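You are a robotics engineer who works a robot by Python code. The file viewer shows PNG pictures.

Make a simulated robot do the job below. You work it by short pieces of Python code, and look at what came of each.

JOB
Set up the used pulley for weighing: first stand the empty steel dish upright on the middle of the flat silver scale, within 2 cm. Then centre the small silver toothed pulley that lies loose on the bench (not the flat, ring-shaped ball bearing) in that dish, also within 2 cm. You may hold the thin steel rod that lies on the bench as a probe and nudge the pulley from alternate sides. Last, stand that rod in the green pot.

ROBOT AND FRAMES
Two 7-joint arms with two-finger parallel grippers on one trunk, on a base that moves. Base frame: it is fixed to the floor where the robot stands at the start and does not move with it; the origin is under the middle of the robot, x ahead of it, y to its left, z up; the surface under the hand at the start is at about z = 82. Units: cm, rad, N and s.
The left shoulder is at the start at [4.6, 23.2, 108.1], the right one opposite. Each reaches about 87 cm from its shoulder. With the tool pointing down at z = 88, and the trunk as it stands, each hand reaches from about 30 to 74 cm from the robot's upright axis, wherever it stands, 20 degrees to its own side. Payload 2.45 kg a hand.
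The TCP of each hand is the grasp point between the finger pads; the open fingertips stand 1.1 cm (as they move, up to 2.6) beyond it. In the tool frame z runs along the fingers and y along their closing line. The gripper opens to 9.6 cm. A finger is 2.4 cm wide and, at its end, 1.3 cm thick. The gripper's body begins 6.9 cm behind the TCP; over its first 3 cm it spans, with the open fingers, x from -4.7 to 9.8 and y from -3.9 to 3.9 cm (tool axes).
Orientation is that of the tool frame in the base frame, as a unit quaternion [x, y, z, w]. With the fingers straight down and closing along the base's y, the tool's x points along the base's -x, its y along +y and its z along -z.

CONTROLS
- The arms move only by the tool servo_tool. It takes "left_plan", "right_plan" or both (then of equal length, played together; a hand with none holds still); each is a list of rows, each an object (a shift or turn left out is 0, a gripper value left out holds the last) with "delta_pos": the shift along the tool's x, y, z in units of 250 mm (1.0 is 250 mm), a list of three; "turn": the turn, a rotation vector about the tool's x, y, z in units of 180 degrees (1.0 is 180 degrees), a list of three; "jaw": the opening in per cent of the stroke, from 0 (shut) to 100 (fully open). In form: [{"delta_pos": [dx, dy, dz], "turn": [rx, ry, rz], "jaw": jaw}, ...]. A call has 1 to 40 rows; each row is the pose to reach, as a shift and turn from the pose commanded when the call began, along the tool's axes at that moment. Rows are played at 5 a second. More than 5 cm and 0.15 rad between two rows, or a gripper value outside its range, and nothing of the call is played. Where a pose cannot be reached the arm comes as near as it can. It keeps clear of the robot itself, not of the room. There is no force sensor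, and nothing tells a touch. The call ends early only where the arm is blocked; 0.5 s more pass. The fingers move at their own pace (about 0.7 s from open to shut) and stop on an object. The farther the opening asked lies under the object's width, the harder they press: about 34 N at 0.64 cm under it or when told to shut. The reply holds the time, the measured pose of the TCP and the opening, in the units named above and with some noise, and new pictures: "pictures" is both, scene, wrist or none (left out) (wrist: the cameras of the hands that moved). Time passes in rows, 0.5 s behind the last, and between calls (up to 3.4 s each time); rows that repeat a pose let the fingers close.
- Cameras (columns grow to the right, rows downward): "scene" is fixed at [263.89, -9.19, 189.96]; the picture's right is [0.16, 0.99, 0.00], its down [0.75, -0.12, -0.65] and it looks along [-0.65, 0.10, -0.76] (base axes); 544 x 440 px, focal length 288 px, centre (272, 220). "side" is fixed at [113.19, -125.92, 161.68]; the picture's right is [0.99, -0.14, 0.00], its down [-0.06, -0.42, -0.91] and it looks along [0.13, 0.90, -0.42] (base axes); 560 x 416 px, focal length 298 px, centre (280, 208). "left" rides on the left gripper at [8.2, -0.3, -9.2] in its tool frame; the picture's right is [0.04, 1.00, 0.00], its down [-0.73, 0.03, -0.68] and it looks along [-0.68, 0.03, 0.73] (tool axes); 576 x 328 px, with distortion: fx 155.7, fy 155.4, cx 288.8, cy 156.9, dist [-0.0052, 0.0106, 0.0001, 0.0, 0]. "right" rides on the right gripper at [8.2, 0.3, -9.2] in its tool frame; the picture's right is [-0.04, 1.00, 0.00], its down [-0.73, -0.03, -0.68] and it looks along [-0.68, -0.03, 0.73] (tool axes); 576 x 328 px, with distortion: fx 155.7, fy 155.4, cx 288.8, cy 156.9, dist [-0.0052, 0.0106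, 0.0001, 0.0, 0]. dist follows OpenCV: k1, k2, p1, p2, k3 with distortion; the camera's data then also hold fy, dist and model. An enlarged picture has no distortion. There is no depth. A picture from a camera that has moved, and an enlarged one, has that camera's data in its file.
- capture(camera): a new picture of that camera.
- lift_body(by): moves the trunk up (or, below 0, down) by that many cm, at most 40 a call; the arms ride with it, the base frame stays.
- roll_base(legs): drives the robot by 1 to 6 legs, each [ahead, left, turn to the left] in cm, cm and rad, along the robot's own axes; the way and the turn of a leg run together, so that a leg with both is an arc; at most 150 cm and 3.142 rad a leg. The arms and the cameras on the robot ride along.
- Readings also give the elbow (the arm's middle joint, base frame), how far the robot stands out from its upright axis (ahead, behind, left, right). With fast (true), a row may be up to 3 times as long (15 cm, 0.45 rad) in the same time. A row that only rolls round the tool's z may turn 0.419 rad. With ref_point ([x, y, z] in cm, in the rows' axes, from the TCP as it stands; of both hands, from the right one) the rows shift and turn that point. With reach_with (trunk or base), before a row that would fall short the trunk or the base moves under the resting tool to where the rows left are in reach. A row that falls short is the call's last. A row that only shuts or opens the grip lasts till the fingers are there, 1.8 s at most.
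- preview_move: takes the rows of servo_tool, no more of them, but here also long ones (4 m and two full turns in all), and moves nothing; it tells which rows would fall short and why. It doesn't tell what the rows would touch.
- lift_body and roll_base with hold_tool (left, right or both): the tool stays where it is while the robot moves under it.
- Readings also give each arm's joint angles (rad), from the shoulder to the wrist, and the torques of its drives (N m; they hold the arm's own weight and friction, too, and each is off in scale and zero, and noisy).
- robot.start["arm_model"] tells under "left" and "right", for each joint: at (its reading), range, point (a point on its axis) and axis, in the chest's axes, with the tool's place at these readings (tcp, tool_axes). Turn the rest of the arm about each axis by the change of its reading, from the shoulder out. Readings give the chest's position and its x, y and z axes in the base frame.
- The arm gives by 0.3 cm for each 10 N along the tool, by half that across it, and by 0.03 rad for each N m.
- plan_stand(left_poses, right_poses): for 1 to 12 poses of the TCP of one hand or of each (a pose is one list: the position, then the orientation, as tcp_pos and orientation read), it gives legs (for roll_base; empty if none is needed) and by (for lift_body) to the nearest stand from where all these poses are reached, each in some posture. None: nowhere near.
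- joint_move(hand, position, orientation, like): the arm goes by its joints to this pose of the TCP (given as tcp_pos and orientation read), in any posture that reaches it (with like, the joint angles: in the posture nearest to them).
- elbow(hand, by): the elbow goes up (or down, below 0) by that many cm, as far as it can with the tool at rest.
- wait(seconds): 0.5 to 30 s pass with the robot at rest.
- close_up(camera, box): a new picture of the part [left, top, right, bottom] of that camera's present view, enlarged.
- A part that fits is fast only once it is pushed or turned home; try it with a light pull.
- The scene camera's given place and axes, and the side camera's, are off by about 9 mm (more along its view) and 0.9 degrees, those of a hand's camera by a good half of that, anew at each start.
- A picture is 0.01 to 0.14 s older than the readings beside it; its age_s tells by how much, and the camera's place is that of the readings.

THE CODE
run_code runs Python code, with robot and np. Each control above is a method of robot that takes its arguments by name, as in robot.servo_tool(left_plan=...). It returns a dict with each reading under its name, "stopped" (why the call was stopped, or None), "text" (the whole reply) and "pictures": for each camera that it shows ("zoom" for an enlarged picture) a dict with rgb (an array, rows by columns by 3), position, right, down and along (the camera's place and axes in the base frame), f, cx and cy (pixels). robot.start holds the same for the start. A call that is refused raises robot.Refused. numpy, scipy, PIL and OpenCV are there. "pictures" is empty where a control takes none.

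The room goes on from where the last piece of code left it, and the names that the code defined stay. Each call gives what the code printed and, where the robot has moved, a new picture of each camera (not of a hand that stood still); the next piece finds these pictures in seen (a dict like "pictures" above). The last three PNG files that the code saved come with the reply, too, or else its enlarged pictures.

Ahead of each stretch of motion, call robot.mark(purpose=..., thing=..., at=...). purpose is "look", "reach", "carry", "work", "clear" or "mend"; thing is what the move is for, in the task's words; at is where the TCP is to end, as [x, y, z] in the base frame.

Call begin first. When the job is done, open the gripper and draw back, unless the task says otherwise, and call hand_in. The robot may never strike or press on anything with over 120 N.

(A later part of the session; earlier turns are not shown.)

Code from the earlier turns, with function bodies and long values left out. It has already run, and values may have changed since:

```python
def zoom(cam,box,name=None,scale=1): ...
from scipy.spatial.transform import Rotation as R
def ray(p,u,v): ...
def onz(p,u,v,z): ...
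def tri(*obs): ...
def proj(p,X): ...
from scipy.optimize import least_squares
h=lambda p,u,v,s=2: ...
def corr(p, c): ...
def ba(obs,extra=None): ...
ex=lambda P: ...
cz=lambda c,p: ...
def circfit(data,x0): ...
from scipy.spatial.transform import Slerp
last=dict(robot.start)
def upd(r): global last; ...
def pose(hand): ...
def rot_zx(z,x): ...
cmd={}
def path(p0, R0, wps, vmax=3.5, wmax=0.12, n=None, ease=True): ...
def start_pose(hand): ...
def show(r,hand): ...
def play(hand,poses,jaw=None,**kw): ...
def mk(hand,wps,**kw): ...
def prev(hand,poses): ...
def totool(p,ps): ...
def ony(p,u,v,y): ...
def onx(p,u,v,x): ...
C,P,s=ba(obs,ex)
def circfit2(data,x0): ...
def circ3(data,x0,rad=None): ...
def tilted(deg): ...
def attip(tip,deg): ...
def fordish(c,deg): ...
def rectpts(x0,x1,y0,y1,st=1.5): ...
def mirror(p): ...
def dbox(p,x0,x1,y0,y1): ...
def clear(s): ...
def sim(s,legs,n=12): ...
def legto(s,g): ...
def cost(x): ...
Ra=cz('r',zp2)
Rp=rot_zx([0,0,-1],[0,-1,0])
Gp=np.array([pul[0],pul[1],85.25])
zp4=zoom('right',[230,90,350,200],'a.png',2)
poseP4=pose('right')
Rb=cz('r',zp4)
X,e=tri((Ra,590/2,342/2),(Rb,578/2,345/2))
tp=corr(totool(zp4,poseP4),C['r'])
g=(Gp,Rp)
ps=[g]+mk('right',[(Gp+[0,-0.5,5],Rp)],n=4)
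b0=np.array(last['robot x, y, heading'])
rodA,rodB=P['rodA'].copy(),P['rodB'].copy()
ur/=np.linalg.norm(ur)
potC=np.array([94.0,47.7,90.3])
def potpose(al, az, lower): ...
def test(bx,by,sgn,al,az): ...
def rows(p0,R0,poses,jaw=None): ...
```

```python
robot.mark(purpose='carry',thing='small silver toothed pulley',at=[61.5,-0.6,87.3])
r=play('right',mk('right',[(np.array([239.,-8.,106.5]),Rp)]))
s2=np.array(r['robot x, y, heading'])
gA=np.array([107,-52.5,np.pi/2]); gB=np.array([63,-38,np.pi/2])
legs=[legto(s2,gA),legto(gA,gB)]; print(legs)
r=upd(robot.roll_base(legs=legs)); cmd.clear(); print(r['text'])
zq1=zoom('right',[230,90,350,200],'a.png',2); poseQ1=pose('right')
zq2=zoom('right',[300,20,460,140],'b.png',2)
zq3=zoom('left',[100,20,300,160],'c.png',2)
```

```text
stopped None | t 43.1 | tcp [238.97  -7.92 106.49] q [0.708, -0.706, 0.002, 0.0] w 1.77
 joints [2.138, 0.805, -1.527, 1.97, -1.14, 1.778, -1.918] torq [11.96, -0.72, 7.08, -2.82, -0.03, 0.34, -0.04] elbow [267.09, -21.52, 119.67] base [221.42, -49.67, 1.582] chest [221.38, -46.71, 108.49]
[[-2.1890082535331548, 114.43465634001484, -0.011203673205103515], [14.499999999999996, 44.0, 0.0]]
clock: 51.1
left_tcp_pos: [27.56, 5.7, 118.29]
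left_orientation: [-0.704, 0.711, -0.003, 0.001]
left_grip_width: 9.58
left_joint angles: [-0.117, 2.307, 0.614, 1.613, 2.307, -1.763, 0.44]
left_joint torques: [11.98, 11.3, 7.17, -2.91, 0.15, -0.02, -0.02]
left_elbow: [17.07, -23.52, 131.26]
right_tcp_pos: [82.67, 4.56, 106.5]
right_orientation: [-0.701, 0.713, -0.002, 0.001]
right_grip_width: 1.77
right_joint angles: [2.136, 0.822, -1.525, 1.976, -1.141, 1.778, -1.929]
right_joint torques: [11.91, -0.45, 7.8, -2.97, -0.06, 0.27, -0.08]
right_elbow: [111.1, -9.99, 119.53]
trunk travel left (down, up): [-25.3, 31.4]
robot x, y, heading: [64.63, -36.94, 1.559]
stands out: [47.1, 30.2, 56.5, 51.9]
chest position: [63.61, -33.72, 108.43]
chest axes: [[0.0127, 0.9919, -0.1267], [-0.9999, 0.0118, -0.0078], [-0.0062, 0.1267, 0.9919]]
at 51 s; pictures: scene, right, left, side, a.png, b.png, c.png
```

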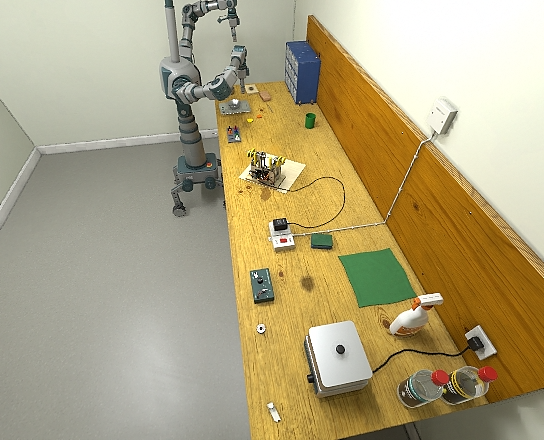

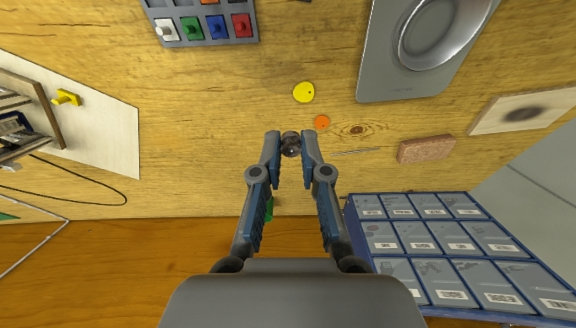

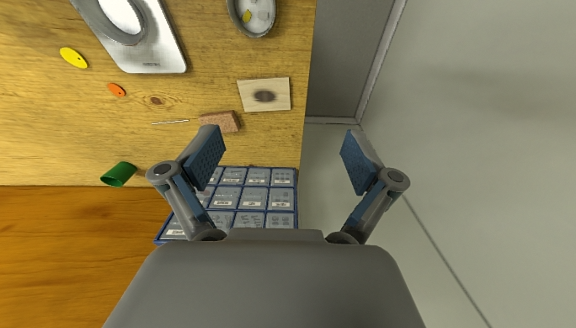

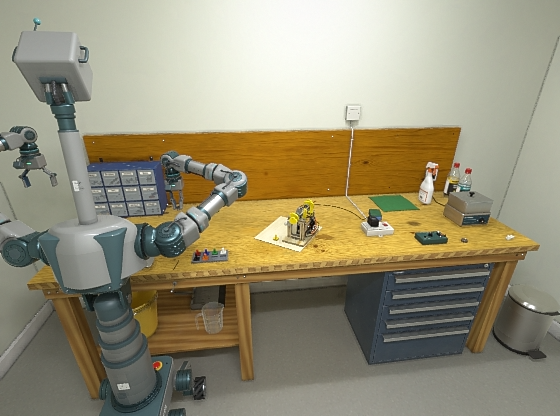

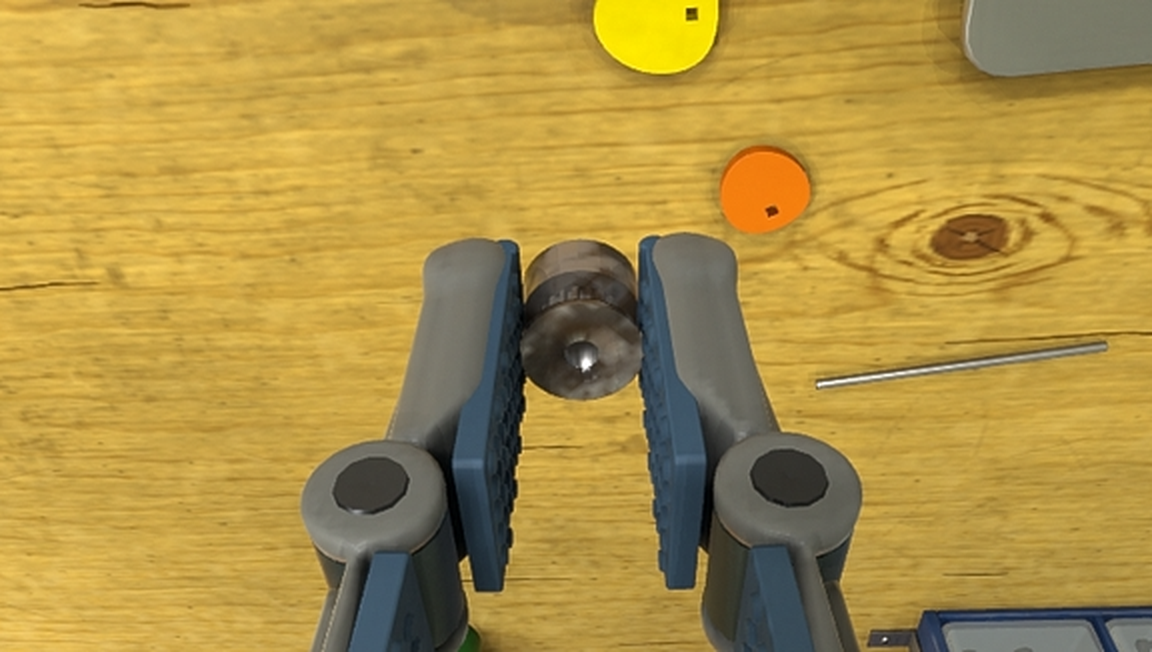

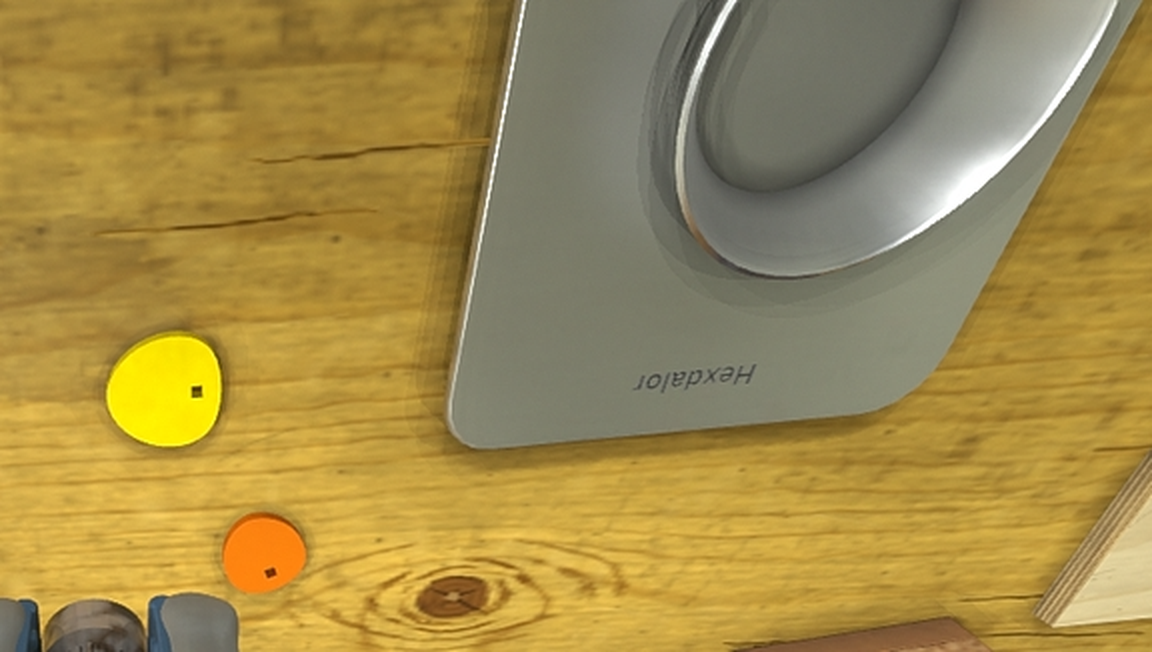

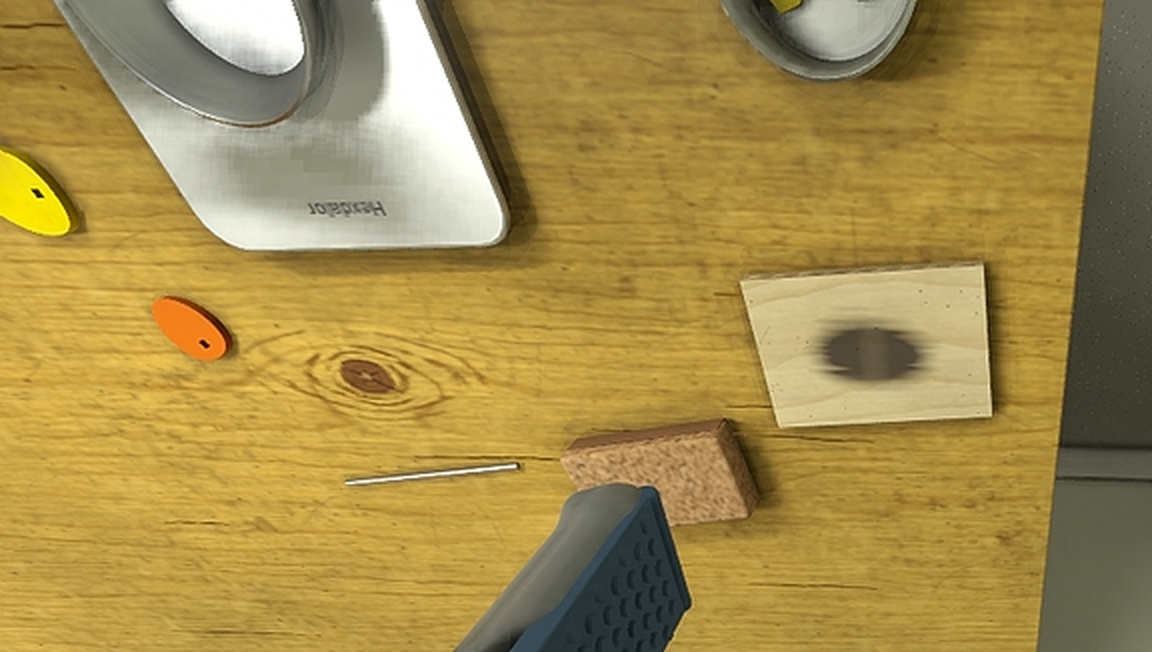

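```python
new={'knot':[('r',)+h(zq1,970,237),('r',)+h(zq2,452,596),('l',)+h(zq3,366,377)],
'rodA':[('r',)+h(zq1,1107,346),('l',)+h(zq3,519,466)],'rodB':[('r',)+h(zq1,817,385),('l',)+h(zq3,346,483)],
'orange':[('r',)+h(zq1,771,211),('r',)+h(zq2,270,573),('l',)+h(zq3,204,344)],'yellow':[('r',)+h(zq1,691,14),('r',)+h(zq2,197,391),('l',)+h(zq3,37,193)]}
for k,o in new.items():
    print(k,P[k],[onz(cz(c,p),u,v,P[k][2])[:2]-P[k][:2] for c,p,u,v in o],tri(*[(cz(c,p),u,v) for c,p,u,v in o])[0])
d9=[(cz('r',zq2),np.array([(675,165),(715,20),(705,245),(790,278),(900,245),(1010,160),(1090,60)])/2)]
pts=np.array([onz(d9[0][0],u,v,86.95) for u,v in d9[0][1]])
print(least_squares(lambda x:np.hypot(*(pts[:,:2]-x[:2]).T)-x[2],[61,0,5]).x)
tq=corr(totool(zq1,poseQ1),C['r']); o,d=ray(tq,581/2,354/2); print('pulley top in tool',o+d*(1.55-o[2])/d[2])
```

```text
knot [66.77 18.26 82.35] [array([ 0.2 , -0.16]), array([ 0.24, -0.22]), array([ 0.12, -0.24])] [66.97 18.09 82.29]
rodA [59.45 24.22 82.55] [array([-0.  , -0.08]), array([-0.01, -0.23])] [59.47 24.05 82.56]
rodB [72.25 26.07 82.58] [array([ 0.06, -0.09]), array([ 0.06, -0.27])] [72.32 25.85 82.62]
orange [75.35 16.17 82.87] [array([ 0.11, -0.01]), array([ 0.1 , -0.02]), array([ 0.  , -0.14])] [75.45 16.14 82.83]
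yellow [78.86  8.29 82.87] [array([ 0.12, -0.1 ]), array([ 0.09, -0.14]), array([-0.03, -0.21])] [78.95  8.16 82.79]
[61.72 -0.91  5.04]
pulley top in tool [-0.27  0.09  1.55]
at 51 s; pictures: none, as the robot has not moved
```

```python
dishC=np.array([61.68,-0.82])
ang=np.radians(-135); Rq=rot_zx([0,0,-1],[np.cos(ang),np.sin(ang),0])
Tq=np.array([dishC[0],dishC[1],87.3])-Rq.apply([-0.25,0,0])
robot.mark(purpose='carry',thing='small silver toothed pulley',at=Tq.tolist())
ps=mk('right',[(Tq+[2.5,.6,9],Rq),(Tq+[0,0,4],Rq),(Tq+[0,0,.8],Rq)],vmax=3.0)+[(Tq+[0,0,.25],Rq),(Tq,Rq)]
print(len(ps))
r=play('right',ps)
zq4=zoom('right',[190,70,390,220],'a.png',2); poseQ4=pose('right')
zsc=zoom('scene',[207,80,257,120],'b.png',1.5)
```

```text
16
stopped None | t 54.6 | tcp [61.65 -0.94 87.44] q [-0.383, 0.924, 0.002, 0.0] w 1.77
 joints [1.957, 0.213, -1.836, 2.012, -1.421, 1.272, -0.628] torq [12.64, 2.18, 7.04, -1.4, -0.02, 0.35, -0.08] elbow [92.68, 0.43, 116.92] base [64.08, -36.94, 1.555] chest [64.21, -33.89, 108.84]
at 55 s; pictures: scene, right, left, side, a.png, b.png
```

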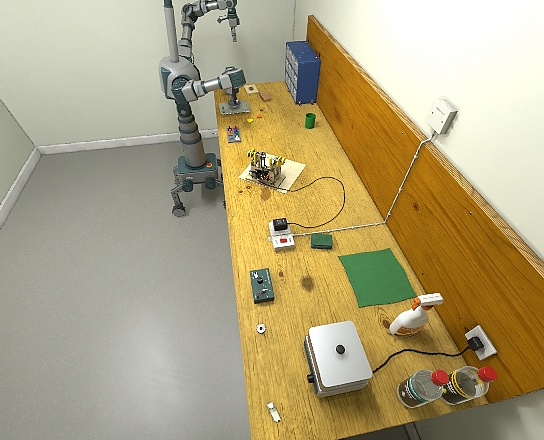

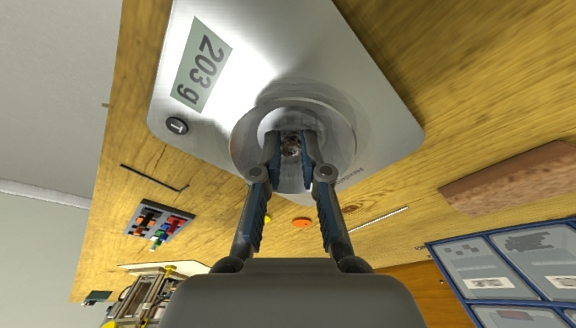

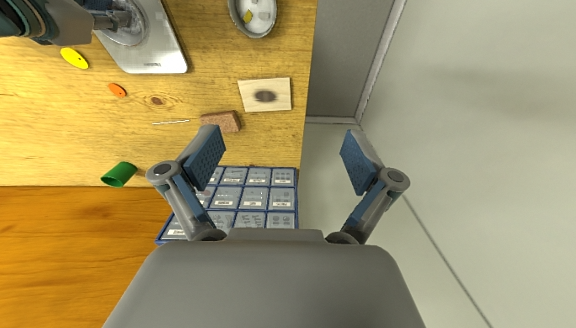

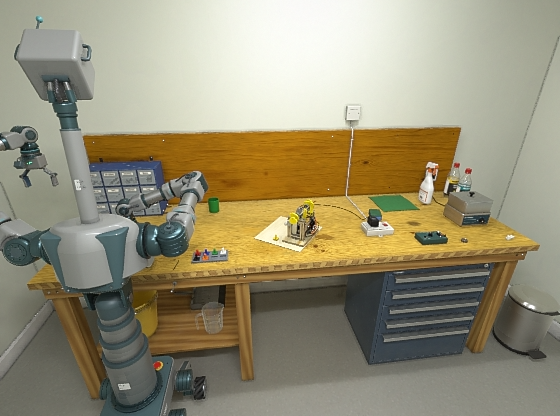

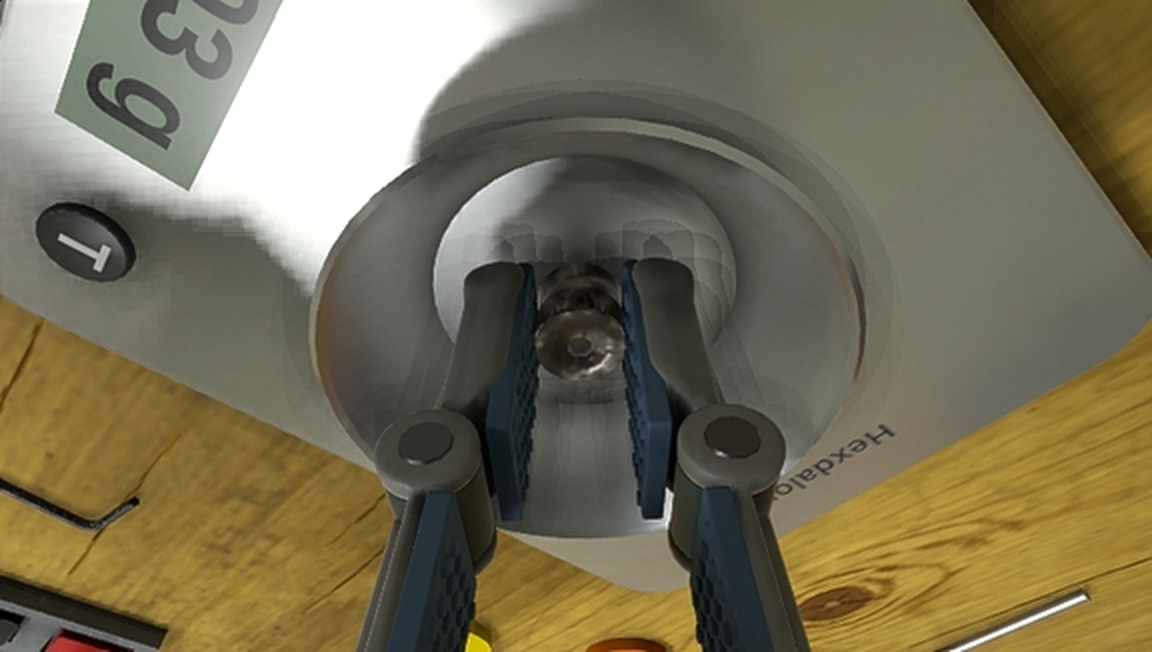

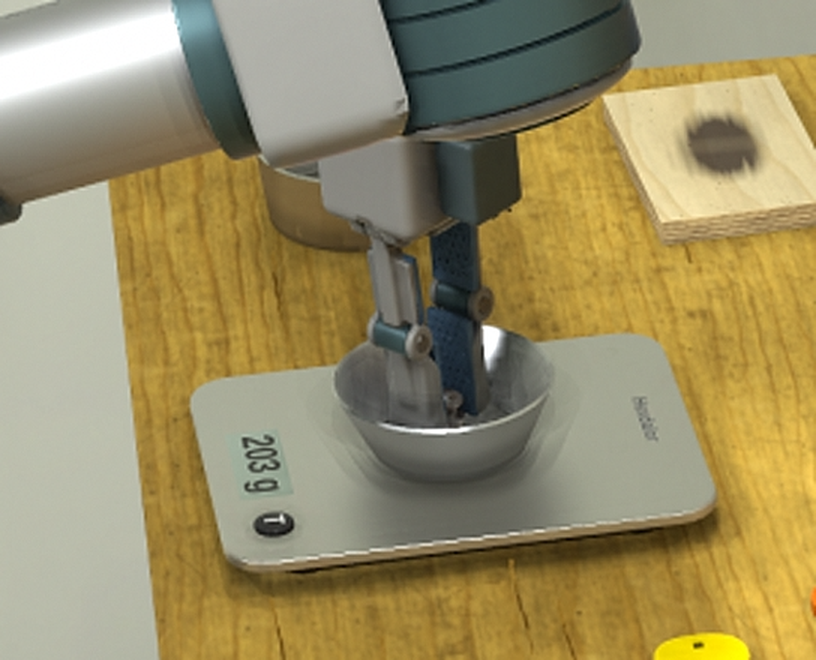

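```python
Rg=rot_zx([0,0,-1],-ur)
gp=rodA+1.4*ur+[0.03,-0.12,0]; gp[2]=85.45
robot.mark(purpose='clear',thing='small silver toothed pulley',at=(Tq+[0,0,6]).tolist())
ps=[(Tq,Rq)]+mk('right',[(Tq+[0,0,3.5],Rq),(Tq+[0,1,6],Rq)],n=4)
r=play('right',ps,jaw=28)
zq5=zoom('right',[200,30,380,165],'a.png',2); poseQ5=pose('right')
zsc=zoom('scene',[207,80,257,120],'b.png',1.5)
```

```text
stopped None | t 56.8 | tcp [61.7   0.18 93.2 ] q [-0.384, 0.923, 0.0, -0.001] w 2.67
 joints [2.028, 0.237, -1.738, 1.965, -1.299, 1.367, -0.696] torq [13.63, 2.13, 7.69, -2.8, 0.06, 0.46, -0.04] elbow [93.34, -0.27, 119.52] base [64.08, -36.94, 1.555] chest [64.21, -33.9, 108.84]
at 57 s; pictures: scene, right, side, a.png, b.png
```

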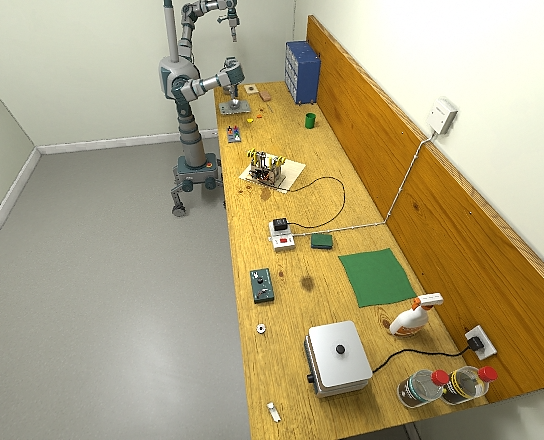

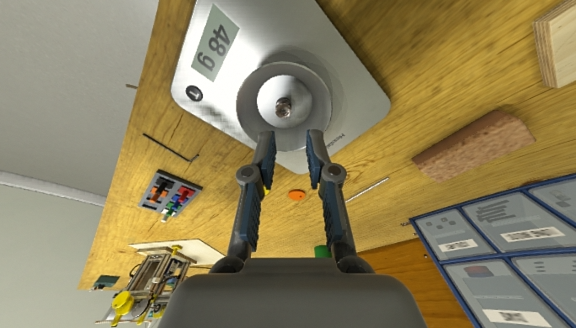

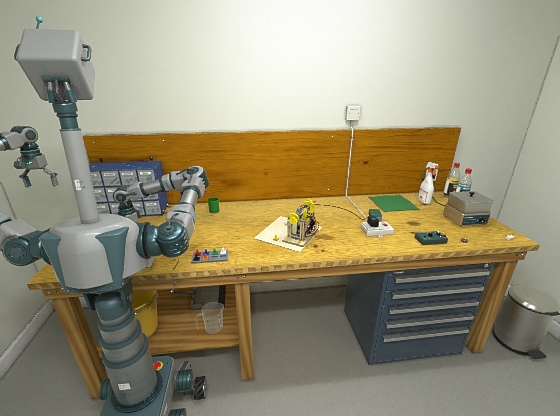

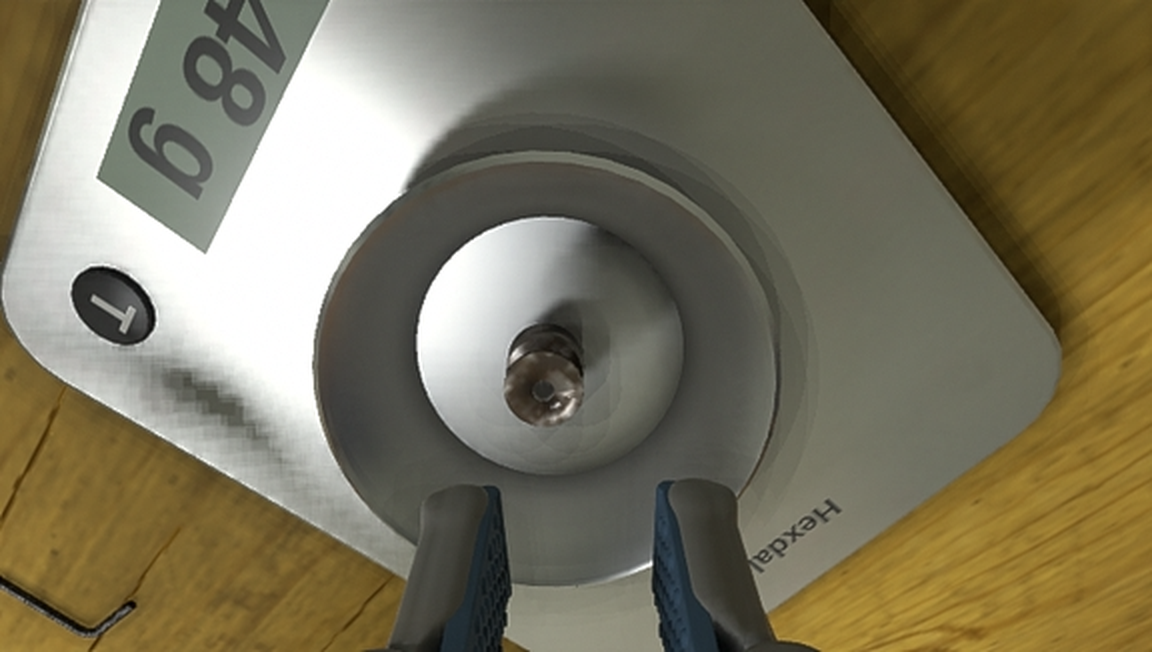

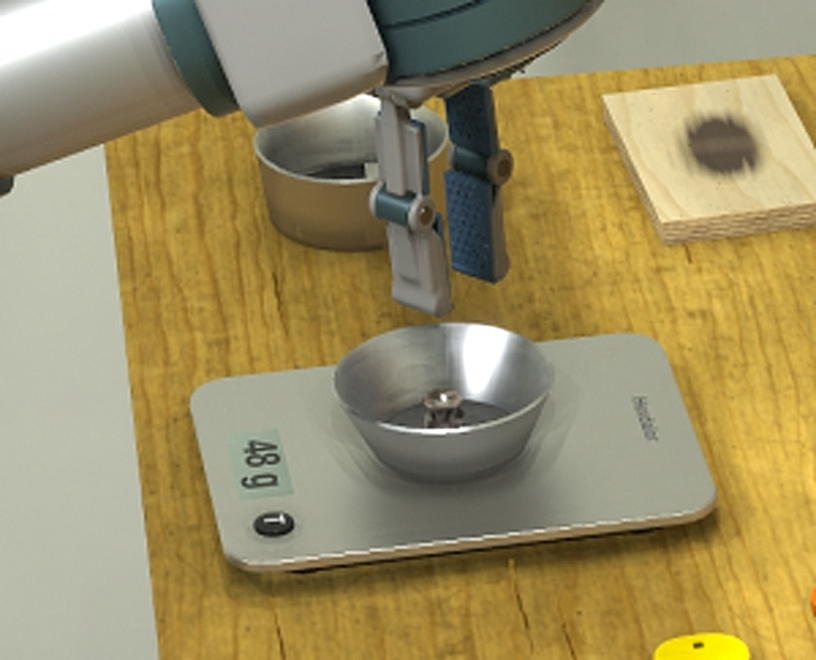

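```python
Q=cz('r',zq5)
fl=np.array([onz(Q,u/2,v/2,84.25)[:2] for u,v in [(416,345),(684,345),(548,216),(550,474),(455,250),(645,250)]])
c=least_squares(lambda x:np.hypot(*(fl-x[:2]).T)-x[2],[61,0,3]).x; print('dish floor',c,'pulley',onz(Q,544/2,389/2,85.9))
robot.mark(purpose='reach',thing='thin steel rod',at=[gp[0],gp[1],85.0])
ps=mk('right',[(gp+[0,-3,5.5],Rg),(gp+[0,0,2.2],Rg),(gp,Rg)],vmax=3.2); print(len(ps))
r=play('right',ps,jaw=22)
zr5=zoom('right',[240,100,340,200],'a.png',2); poseR5=pose('right')
zl6=zoom('left',[140,85,220,145],'b.png',2)
zsc=zoom('scene',[240,88,280,120],'c.png',1.5)
```

```text
dish floor [61.72 -0.63  3.26] pulley [61.76 -0.74 85.9 ]
12
stopped None | t 59.7 | tcp [60.95 24.54 85.47] q [-0.071, 0.997, -0.002, -0.001] w 2.1
 joints [1.766, -0.065, -1.852, 0.84, -1.316, 1.41, -0.855] torq [19.97, 2.0, 5.74, -2.52, -0.07, 0.21, 0.01] elbow [83.29, 1.31, 110.84] base [64.08, -36.94, 1.555] chest [64.24, -33.92, 109.02]
at 60 s; pictures: scene, right, side, a.png, b.png, c.png
```

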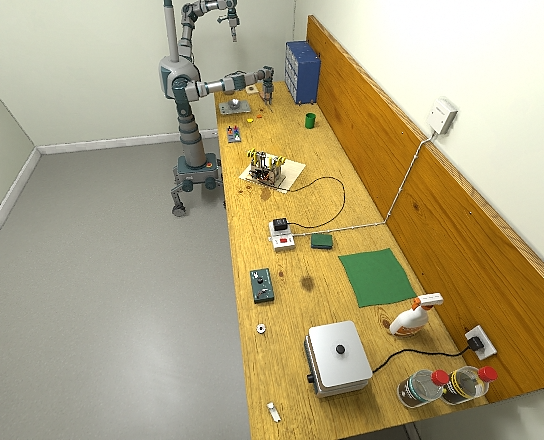

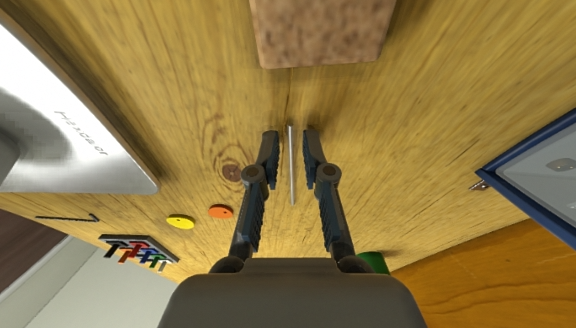

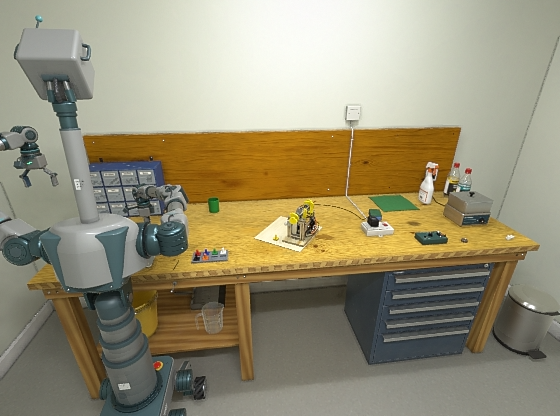

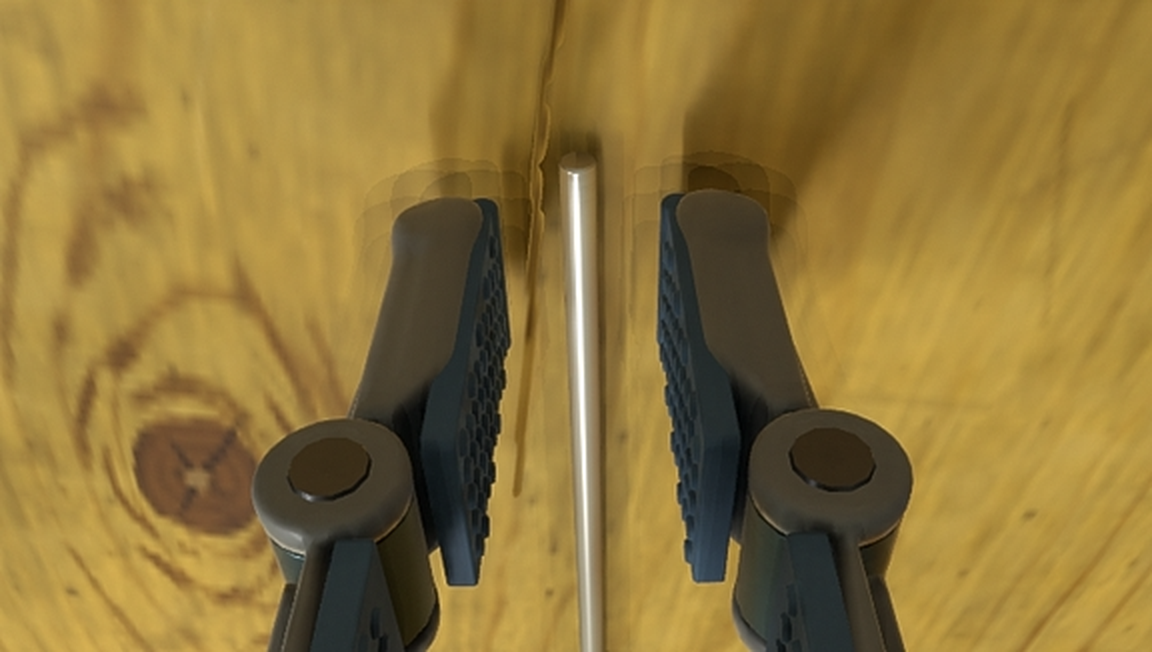

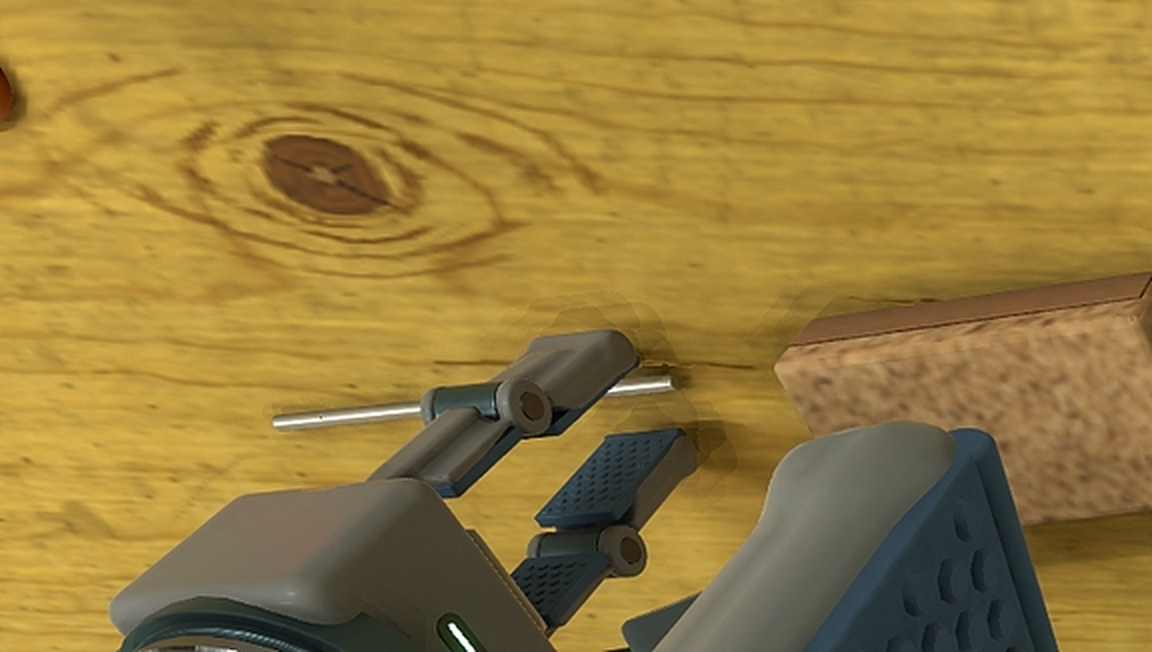

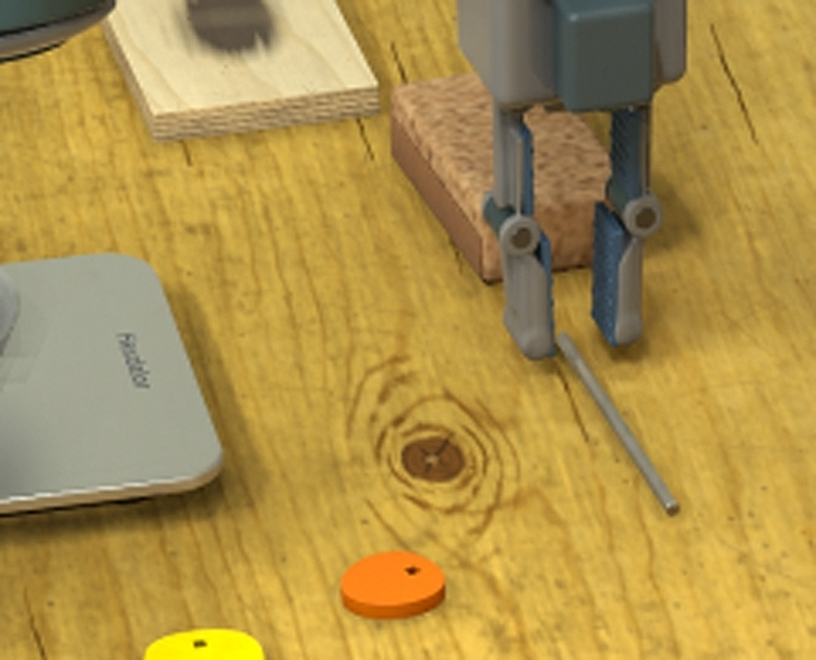

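```python
A_=cz('r',zr5);B_=cz('l',zl6);S_=cz('sc',zsc)
for nm,(a,b,c) in dict(rodA=((577,163),(676,381),(563,337)),knot=((196,478),(324,174),(432,460)),tipnear=((665,197),(683,430),(592,318)),tipfar=((657,337),(608,436),(614,344))).items():
    o=[(A_,a[0]/2,a[1]/2),(B_,b[0]/2,b[1]/2),(S_,c[0]/1.5,c[1]/1.5)]
    print(nm,'r+sc',tri(o[0],o[2]),'l+sc',tri(o[1],o[2]),'all',tri(*o))
print('rod dia',np.linalg.norm(onz(A_,560/2,175/2,82.55)-onz(A_,597/2,175/2,82.55)))
print(poseR5[0])
```

```text
rodA r+sc (array([59.43, 24.28, 82.55]), [0.0, 0.0]) l+sc (array([59.6 , 24.09, 82.55]), [0.17, 0.17]) all (array([59.54, 24.17, 82.5 ]), [0.14, 0.24, 0.13])
knot r+sc (array([66.84, 18.25, 82.25]), [0.01, 0.01]) l+sc (array([66.99, 18.09, 82.28]), [0.14, 0.14]) all (array([66.97, 18.14, 82.22]), [0.11, 0.18, 0.12])
tipnear r+sc (array([59.41, 25.39, 83.18]), [0.03, 0.03]) l+sc (array([59.57, 25.27, 83.21]), [0.08, 0.08]) all (array([59.5 , 25.33, 83.17]), [0.12, 0.14, 0.05])
tipfar r+sc (array([61.68, 25.74, 83.29]), [0.05, 0.05]) l+sc (array([61.88, 25.61, 83.31]), [0.17, 0.17]) all (array([61.81, 25.65, 83.26]), [0.11, 0.21, 0.15])
rod dia 0.4925610263057823
[60.95 24.54 85.47]
at 60 s; pictures: none, as the robot has not moved
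```

```python
g2=gp+[0,-0.05,-0.76]
r=play('right',[(gp+[0,0,-.45],Rg),(g2,Rg),(g2,Rg)],jaw=[22,22,1.5])
zr6=zoom('right',[240,100,340,200],'a.png',2); poseR6=pose('right')
zsc=zoom('scene',[240,88,280,120],'c.png',1.5)
```

```text
stopped None | t 61.5 | tcp [60.88 24.35 84.93] q [-0.071, 0.997, -0.002, -0.001] w 0.0
 joints [1.758, -0.063, -1.855, 0.845, -1.321, 1.401, -0.852] torq [16.88, 0.35, 4.37, -1.92, 0.06, 0.33, -0.05] elbow [83.31, 1.48, 110.45] base [64.08, -36.94, 1.555] chest [64.33, -34.01, 109.09]
at 61 s; pictures: scene, right, side, a.png, c.png
```

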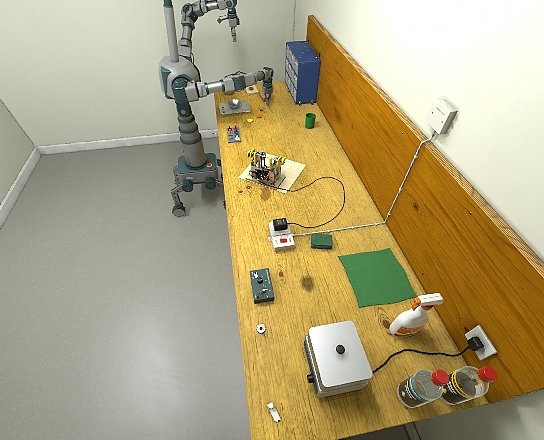

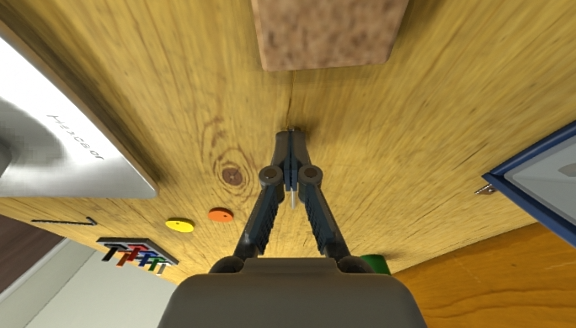

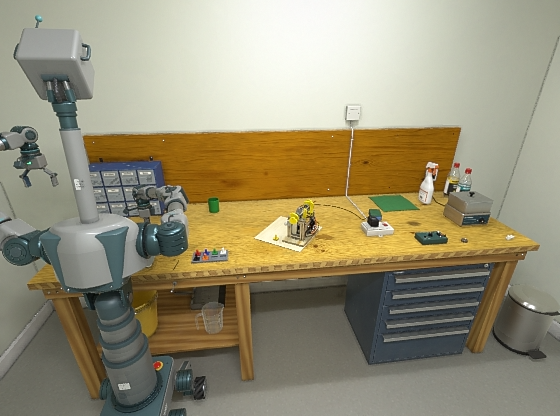

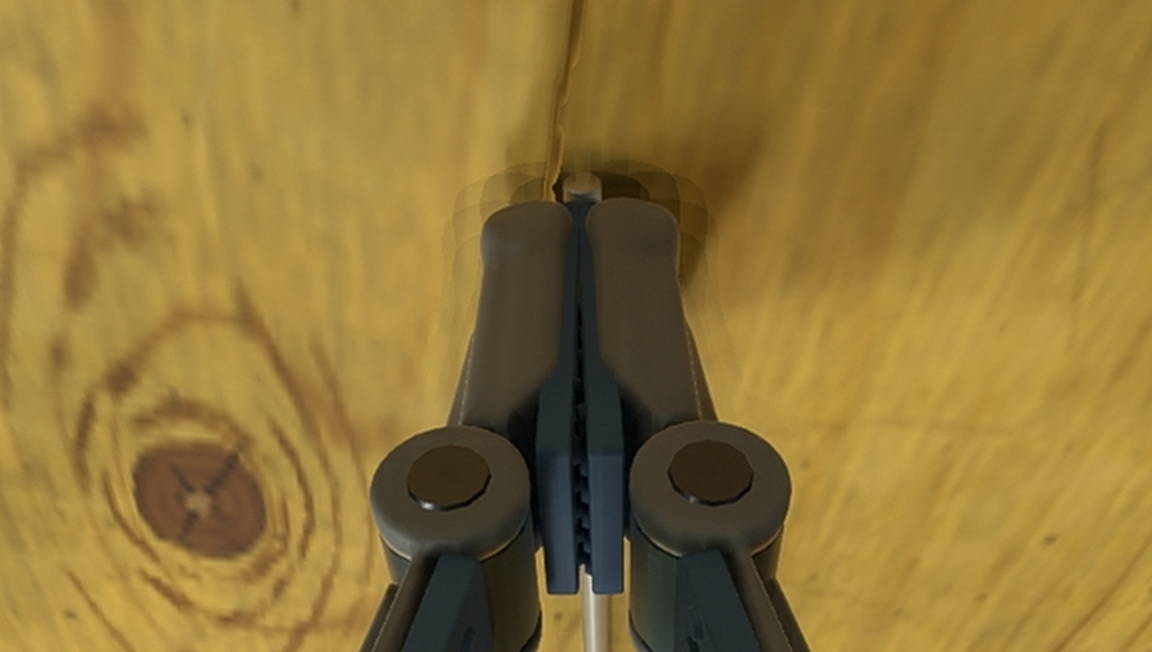

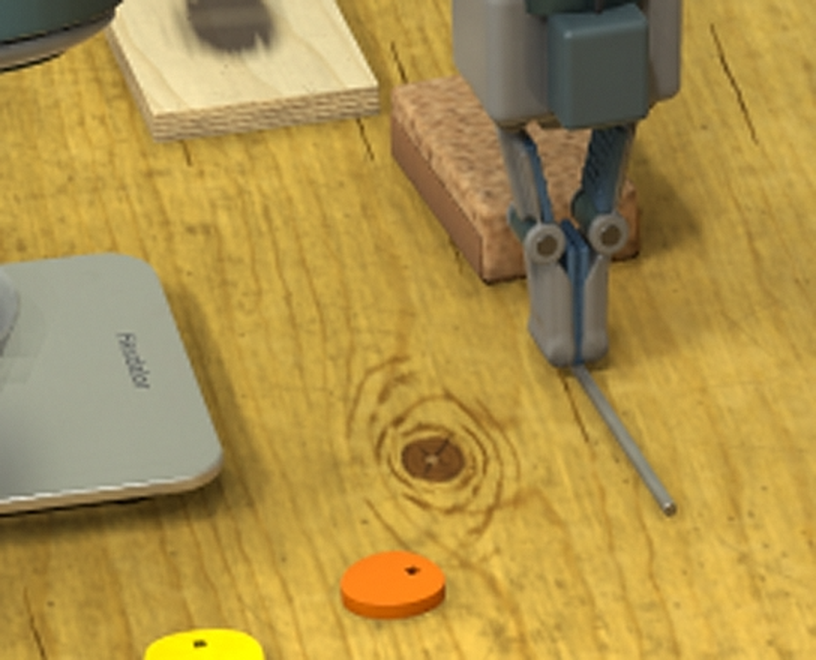

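```python
g3=g2+[0,-0.03,-0.36]
robot.mark(purpose='mend',thing='thin steel rod',at=g3.tolist())
r=play('right',[(g2,Rg),(g3,Rg),(g3,Rg),(g3,Rg)],jaw=[15,15,15,0])
zr7=zoom('right',[240,100,340,200],'a.png',2); poseR7=pose('right')
zsc=zoom('scene',[240,88,280,120],'c.png',1.5)
```

```text
stopped None | t 63.1 | tcp [60.93 24.26 84.48] q [-0.07, 0.998, -0.002, 0.0] w 0.46
 joints [1.752, -0.063, -1.859, 0.846, -1.326, 1.395, -0.845] torq [17.49, 0.64, 5.17, -2.11, 0.01, 0.19, 0.0] elbow [83.06, 1.67, 110.23] base [64.08, -36.94, 1.555] chest [64.34, -34.01, 109.09]
at 63 s; pictures: scene, right, side, a.png, c.png
```

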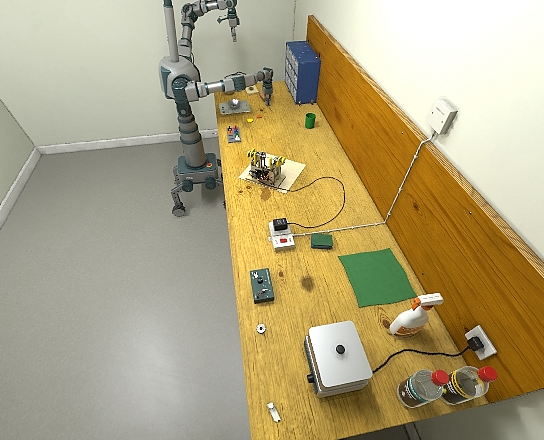

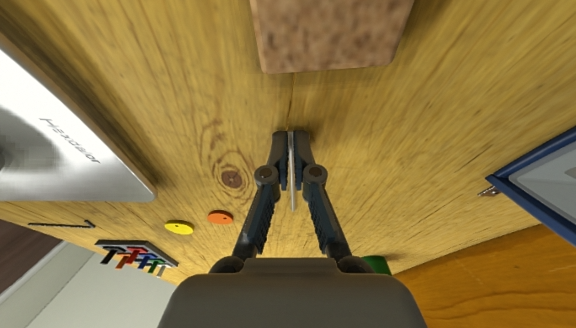

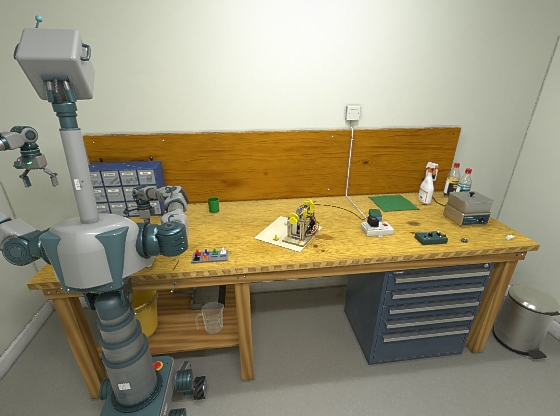

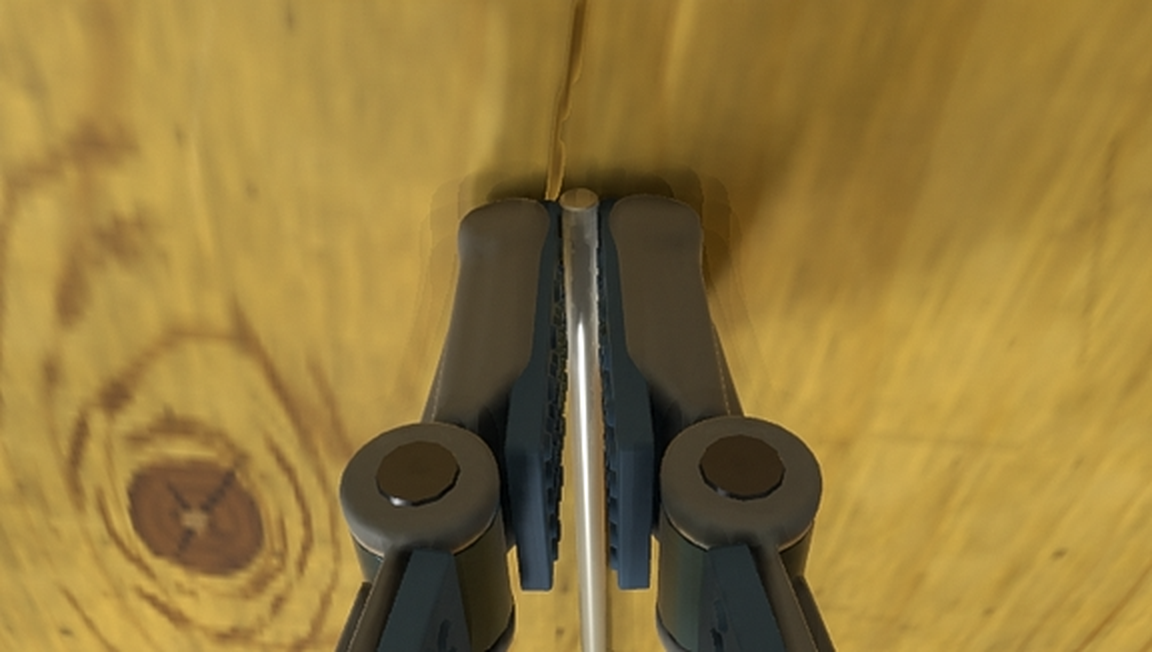

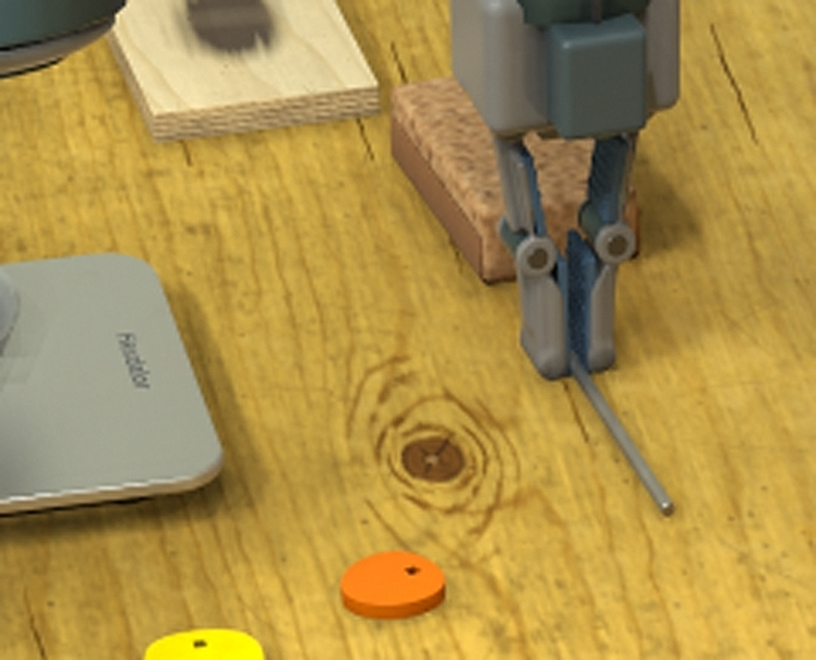

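```python
zo1=zoom('left',[90,150,150,195],'a.png',2); zo2=zoom('scene',[295,107,327,133],'b.png',1.5); zo3=zoom('side',[198,190,230,216],'c.png',1.5)
endB=np.array([-11.45,0,1.96])
def potpose(al,az,lower):
    d=np.array([np.cos(az),np.sin(az),0]); z=d*np.cos(al)-np.array([0,0,np.sin(al)]); x=d*np.sin(al)+np.array([0,0,np.cos(al)])
    Rr=rot_zx(z,x); return (np.array(lower)-Rr.apply(endB),Rr)
al=np.radians(17); az=np.radians(86); d=np.array([np.cos(az),np.sin(az),0])
above=potpose(al,az,[potC[0],potC[1]-1.0,92.8])
sl=Slerp([0,1],R.concatenate([Rg,above[1]]))
wps=[(g3+[0.3,0,4],Rg),(np.array([70,29,96]),sl(.3)),(np.array([84,40,103]),sl(.72)),above]
ps=mk('right',wps,vmax=3.0,wmax=.105); print(len(ps))
for p,Rr in ps[::2]: print(p,p+Rr.apply(endB))
fin=potpose(al,az,[potC[0],potC[1]+0.2,82.8])
prev('right',ps+[fin])
```

```text
28
[60.87 24.22 84.73] [72.2  25.85 82.77]
[60.99 24.22 86.97] [72.33 25.85 85.01]
[61.6  24.34 89.69] [72.93 25.42 87.33]
[63.95 25.49 92.35] [75.05 25.27 88.95]
[67.41 27.43 94.49] [77.99 26.01 89.91]
[70.68 29.44 96.44] [80.45 27.01 90.65]
[73.77 31.65 98.43] [82.48 28.49 91.42]
[ 76.96  34.2  100.28] [84.41 30.57 92.14]
[ 80.24  36.92 101.83] [86.26 33.12 92.65]
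[ 83.56  39.65 102.91] [88.06 36.   92.84]
[ 86.95  42.37 103.58] [89.88 39.15 92.81]
[ 90.25  45.03 104.08] [91.72 42.5  92.84]
[ 92.6   46.95 104.28] [93.09 45.04 92.84]
[ 93.88  47.99 104.32] [93.86 46.45 92.81]
every row is in reach
at 63 s; pictures: scene, side, a.png, b.png, c.png
```

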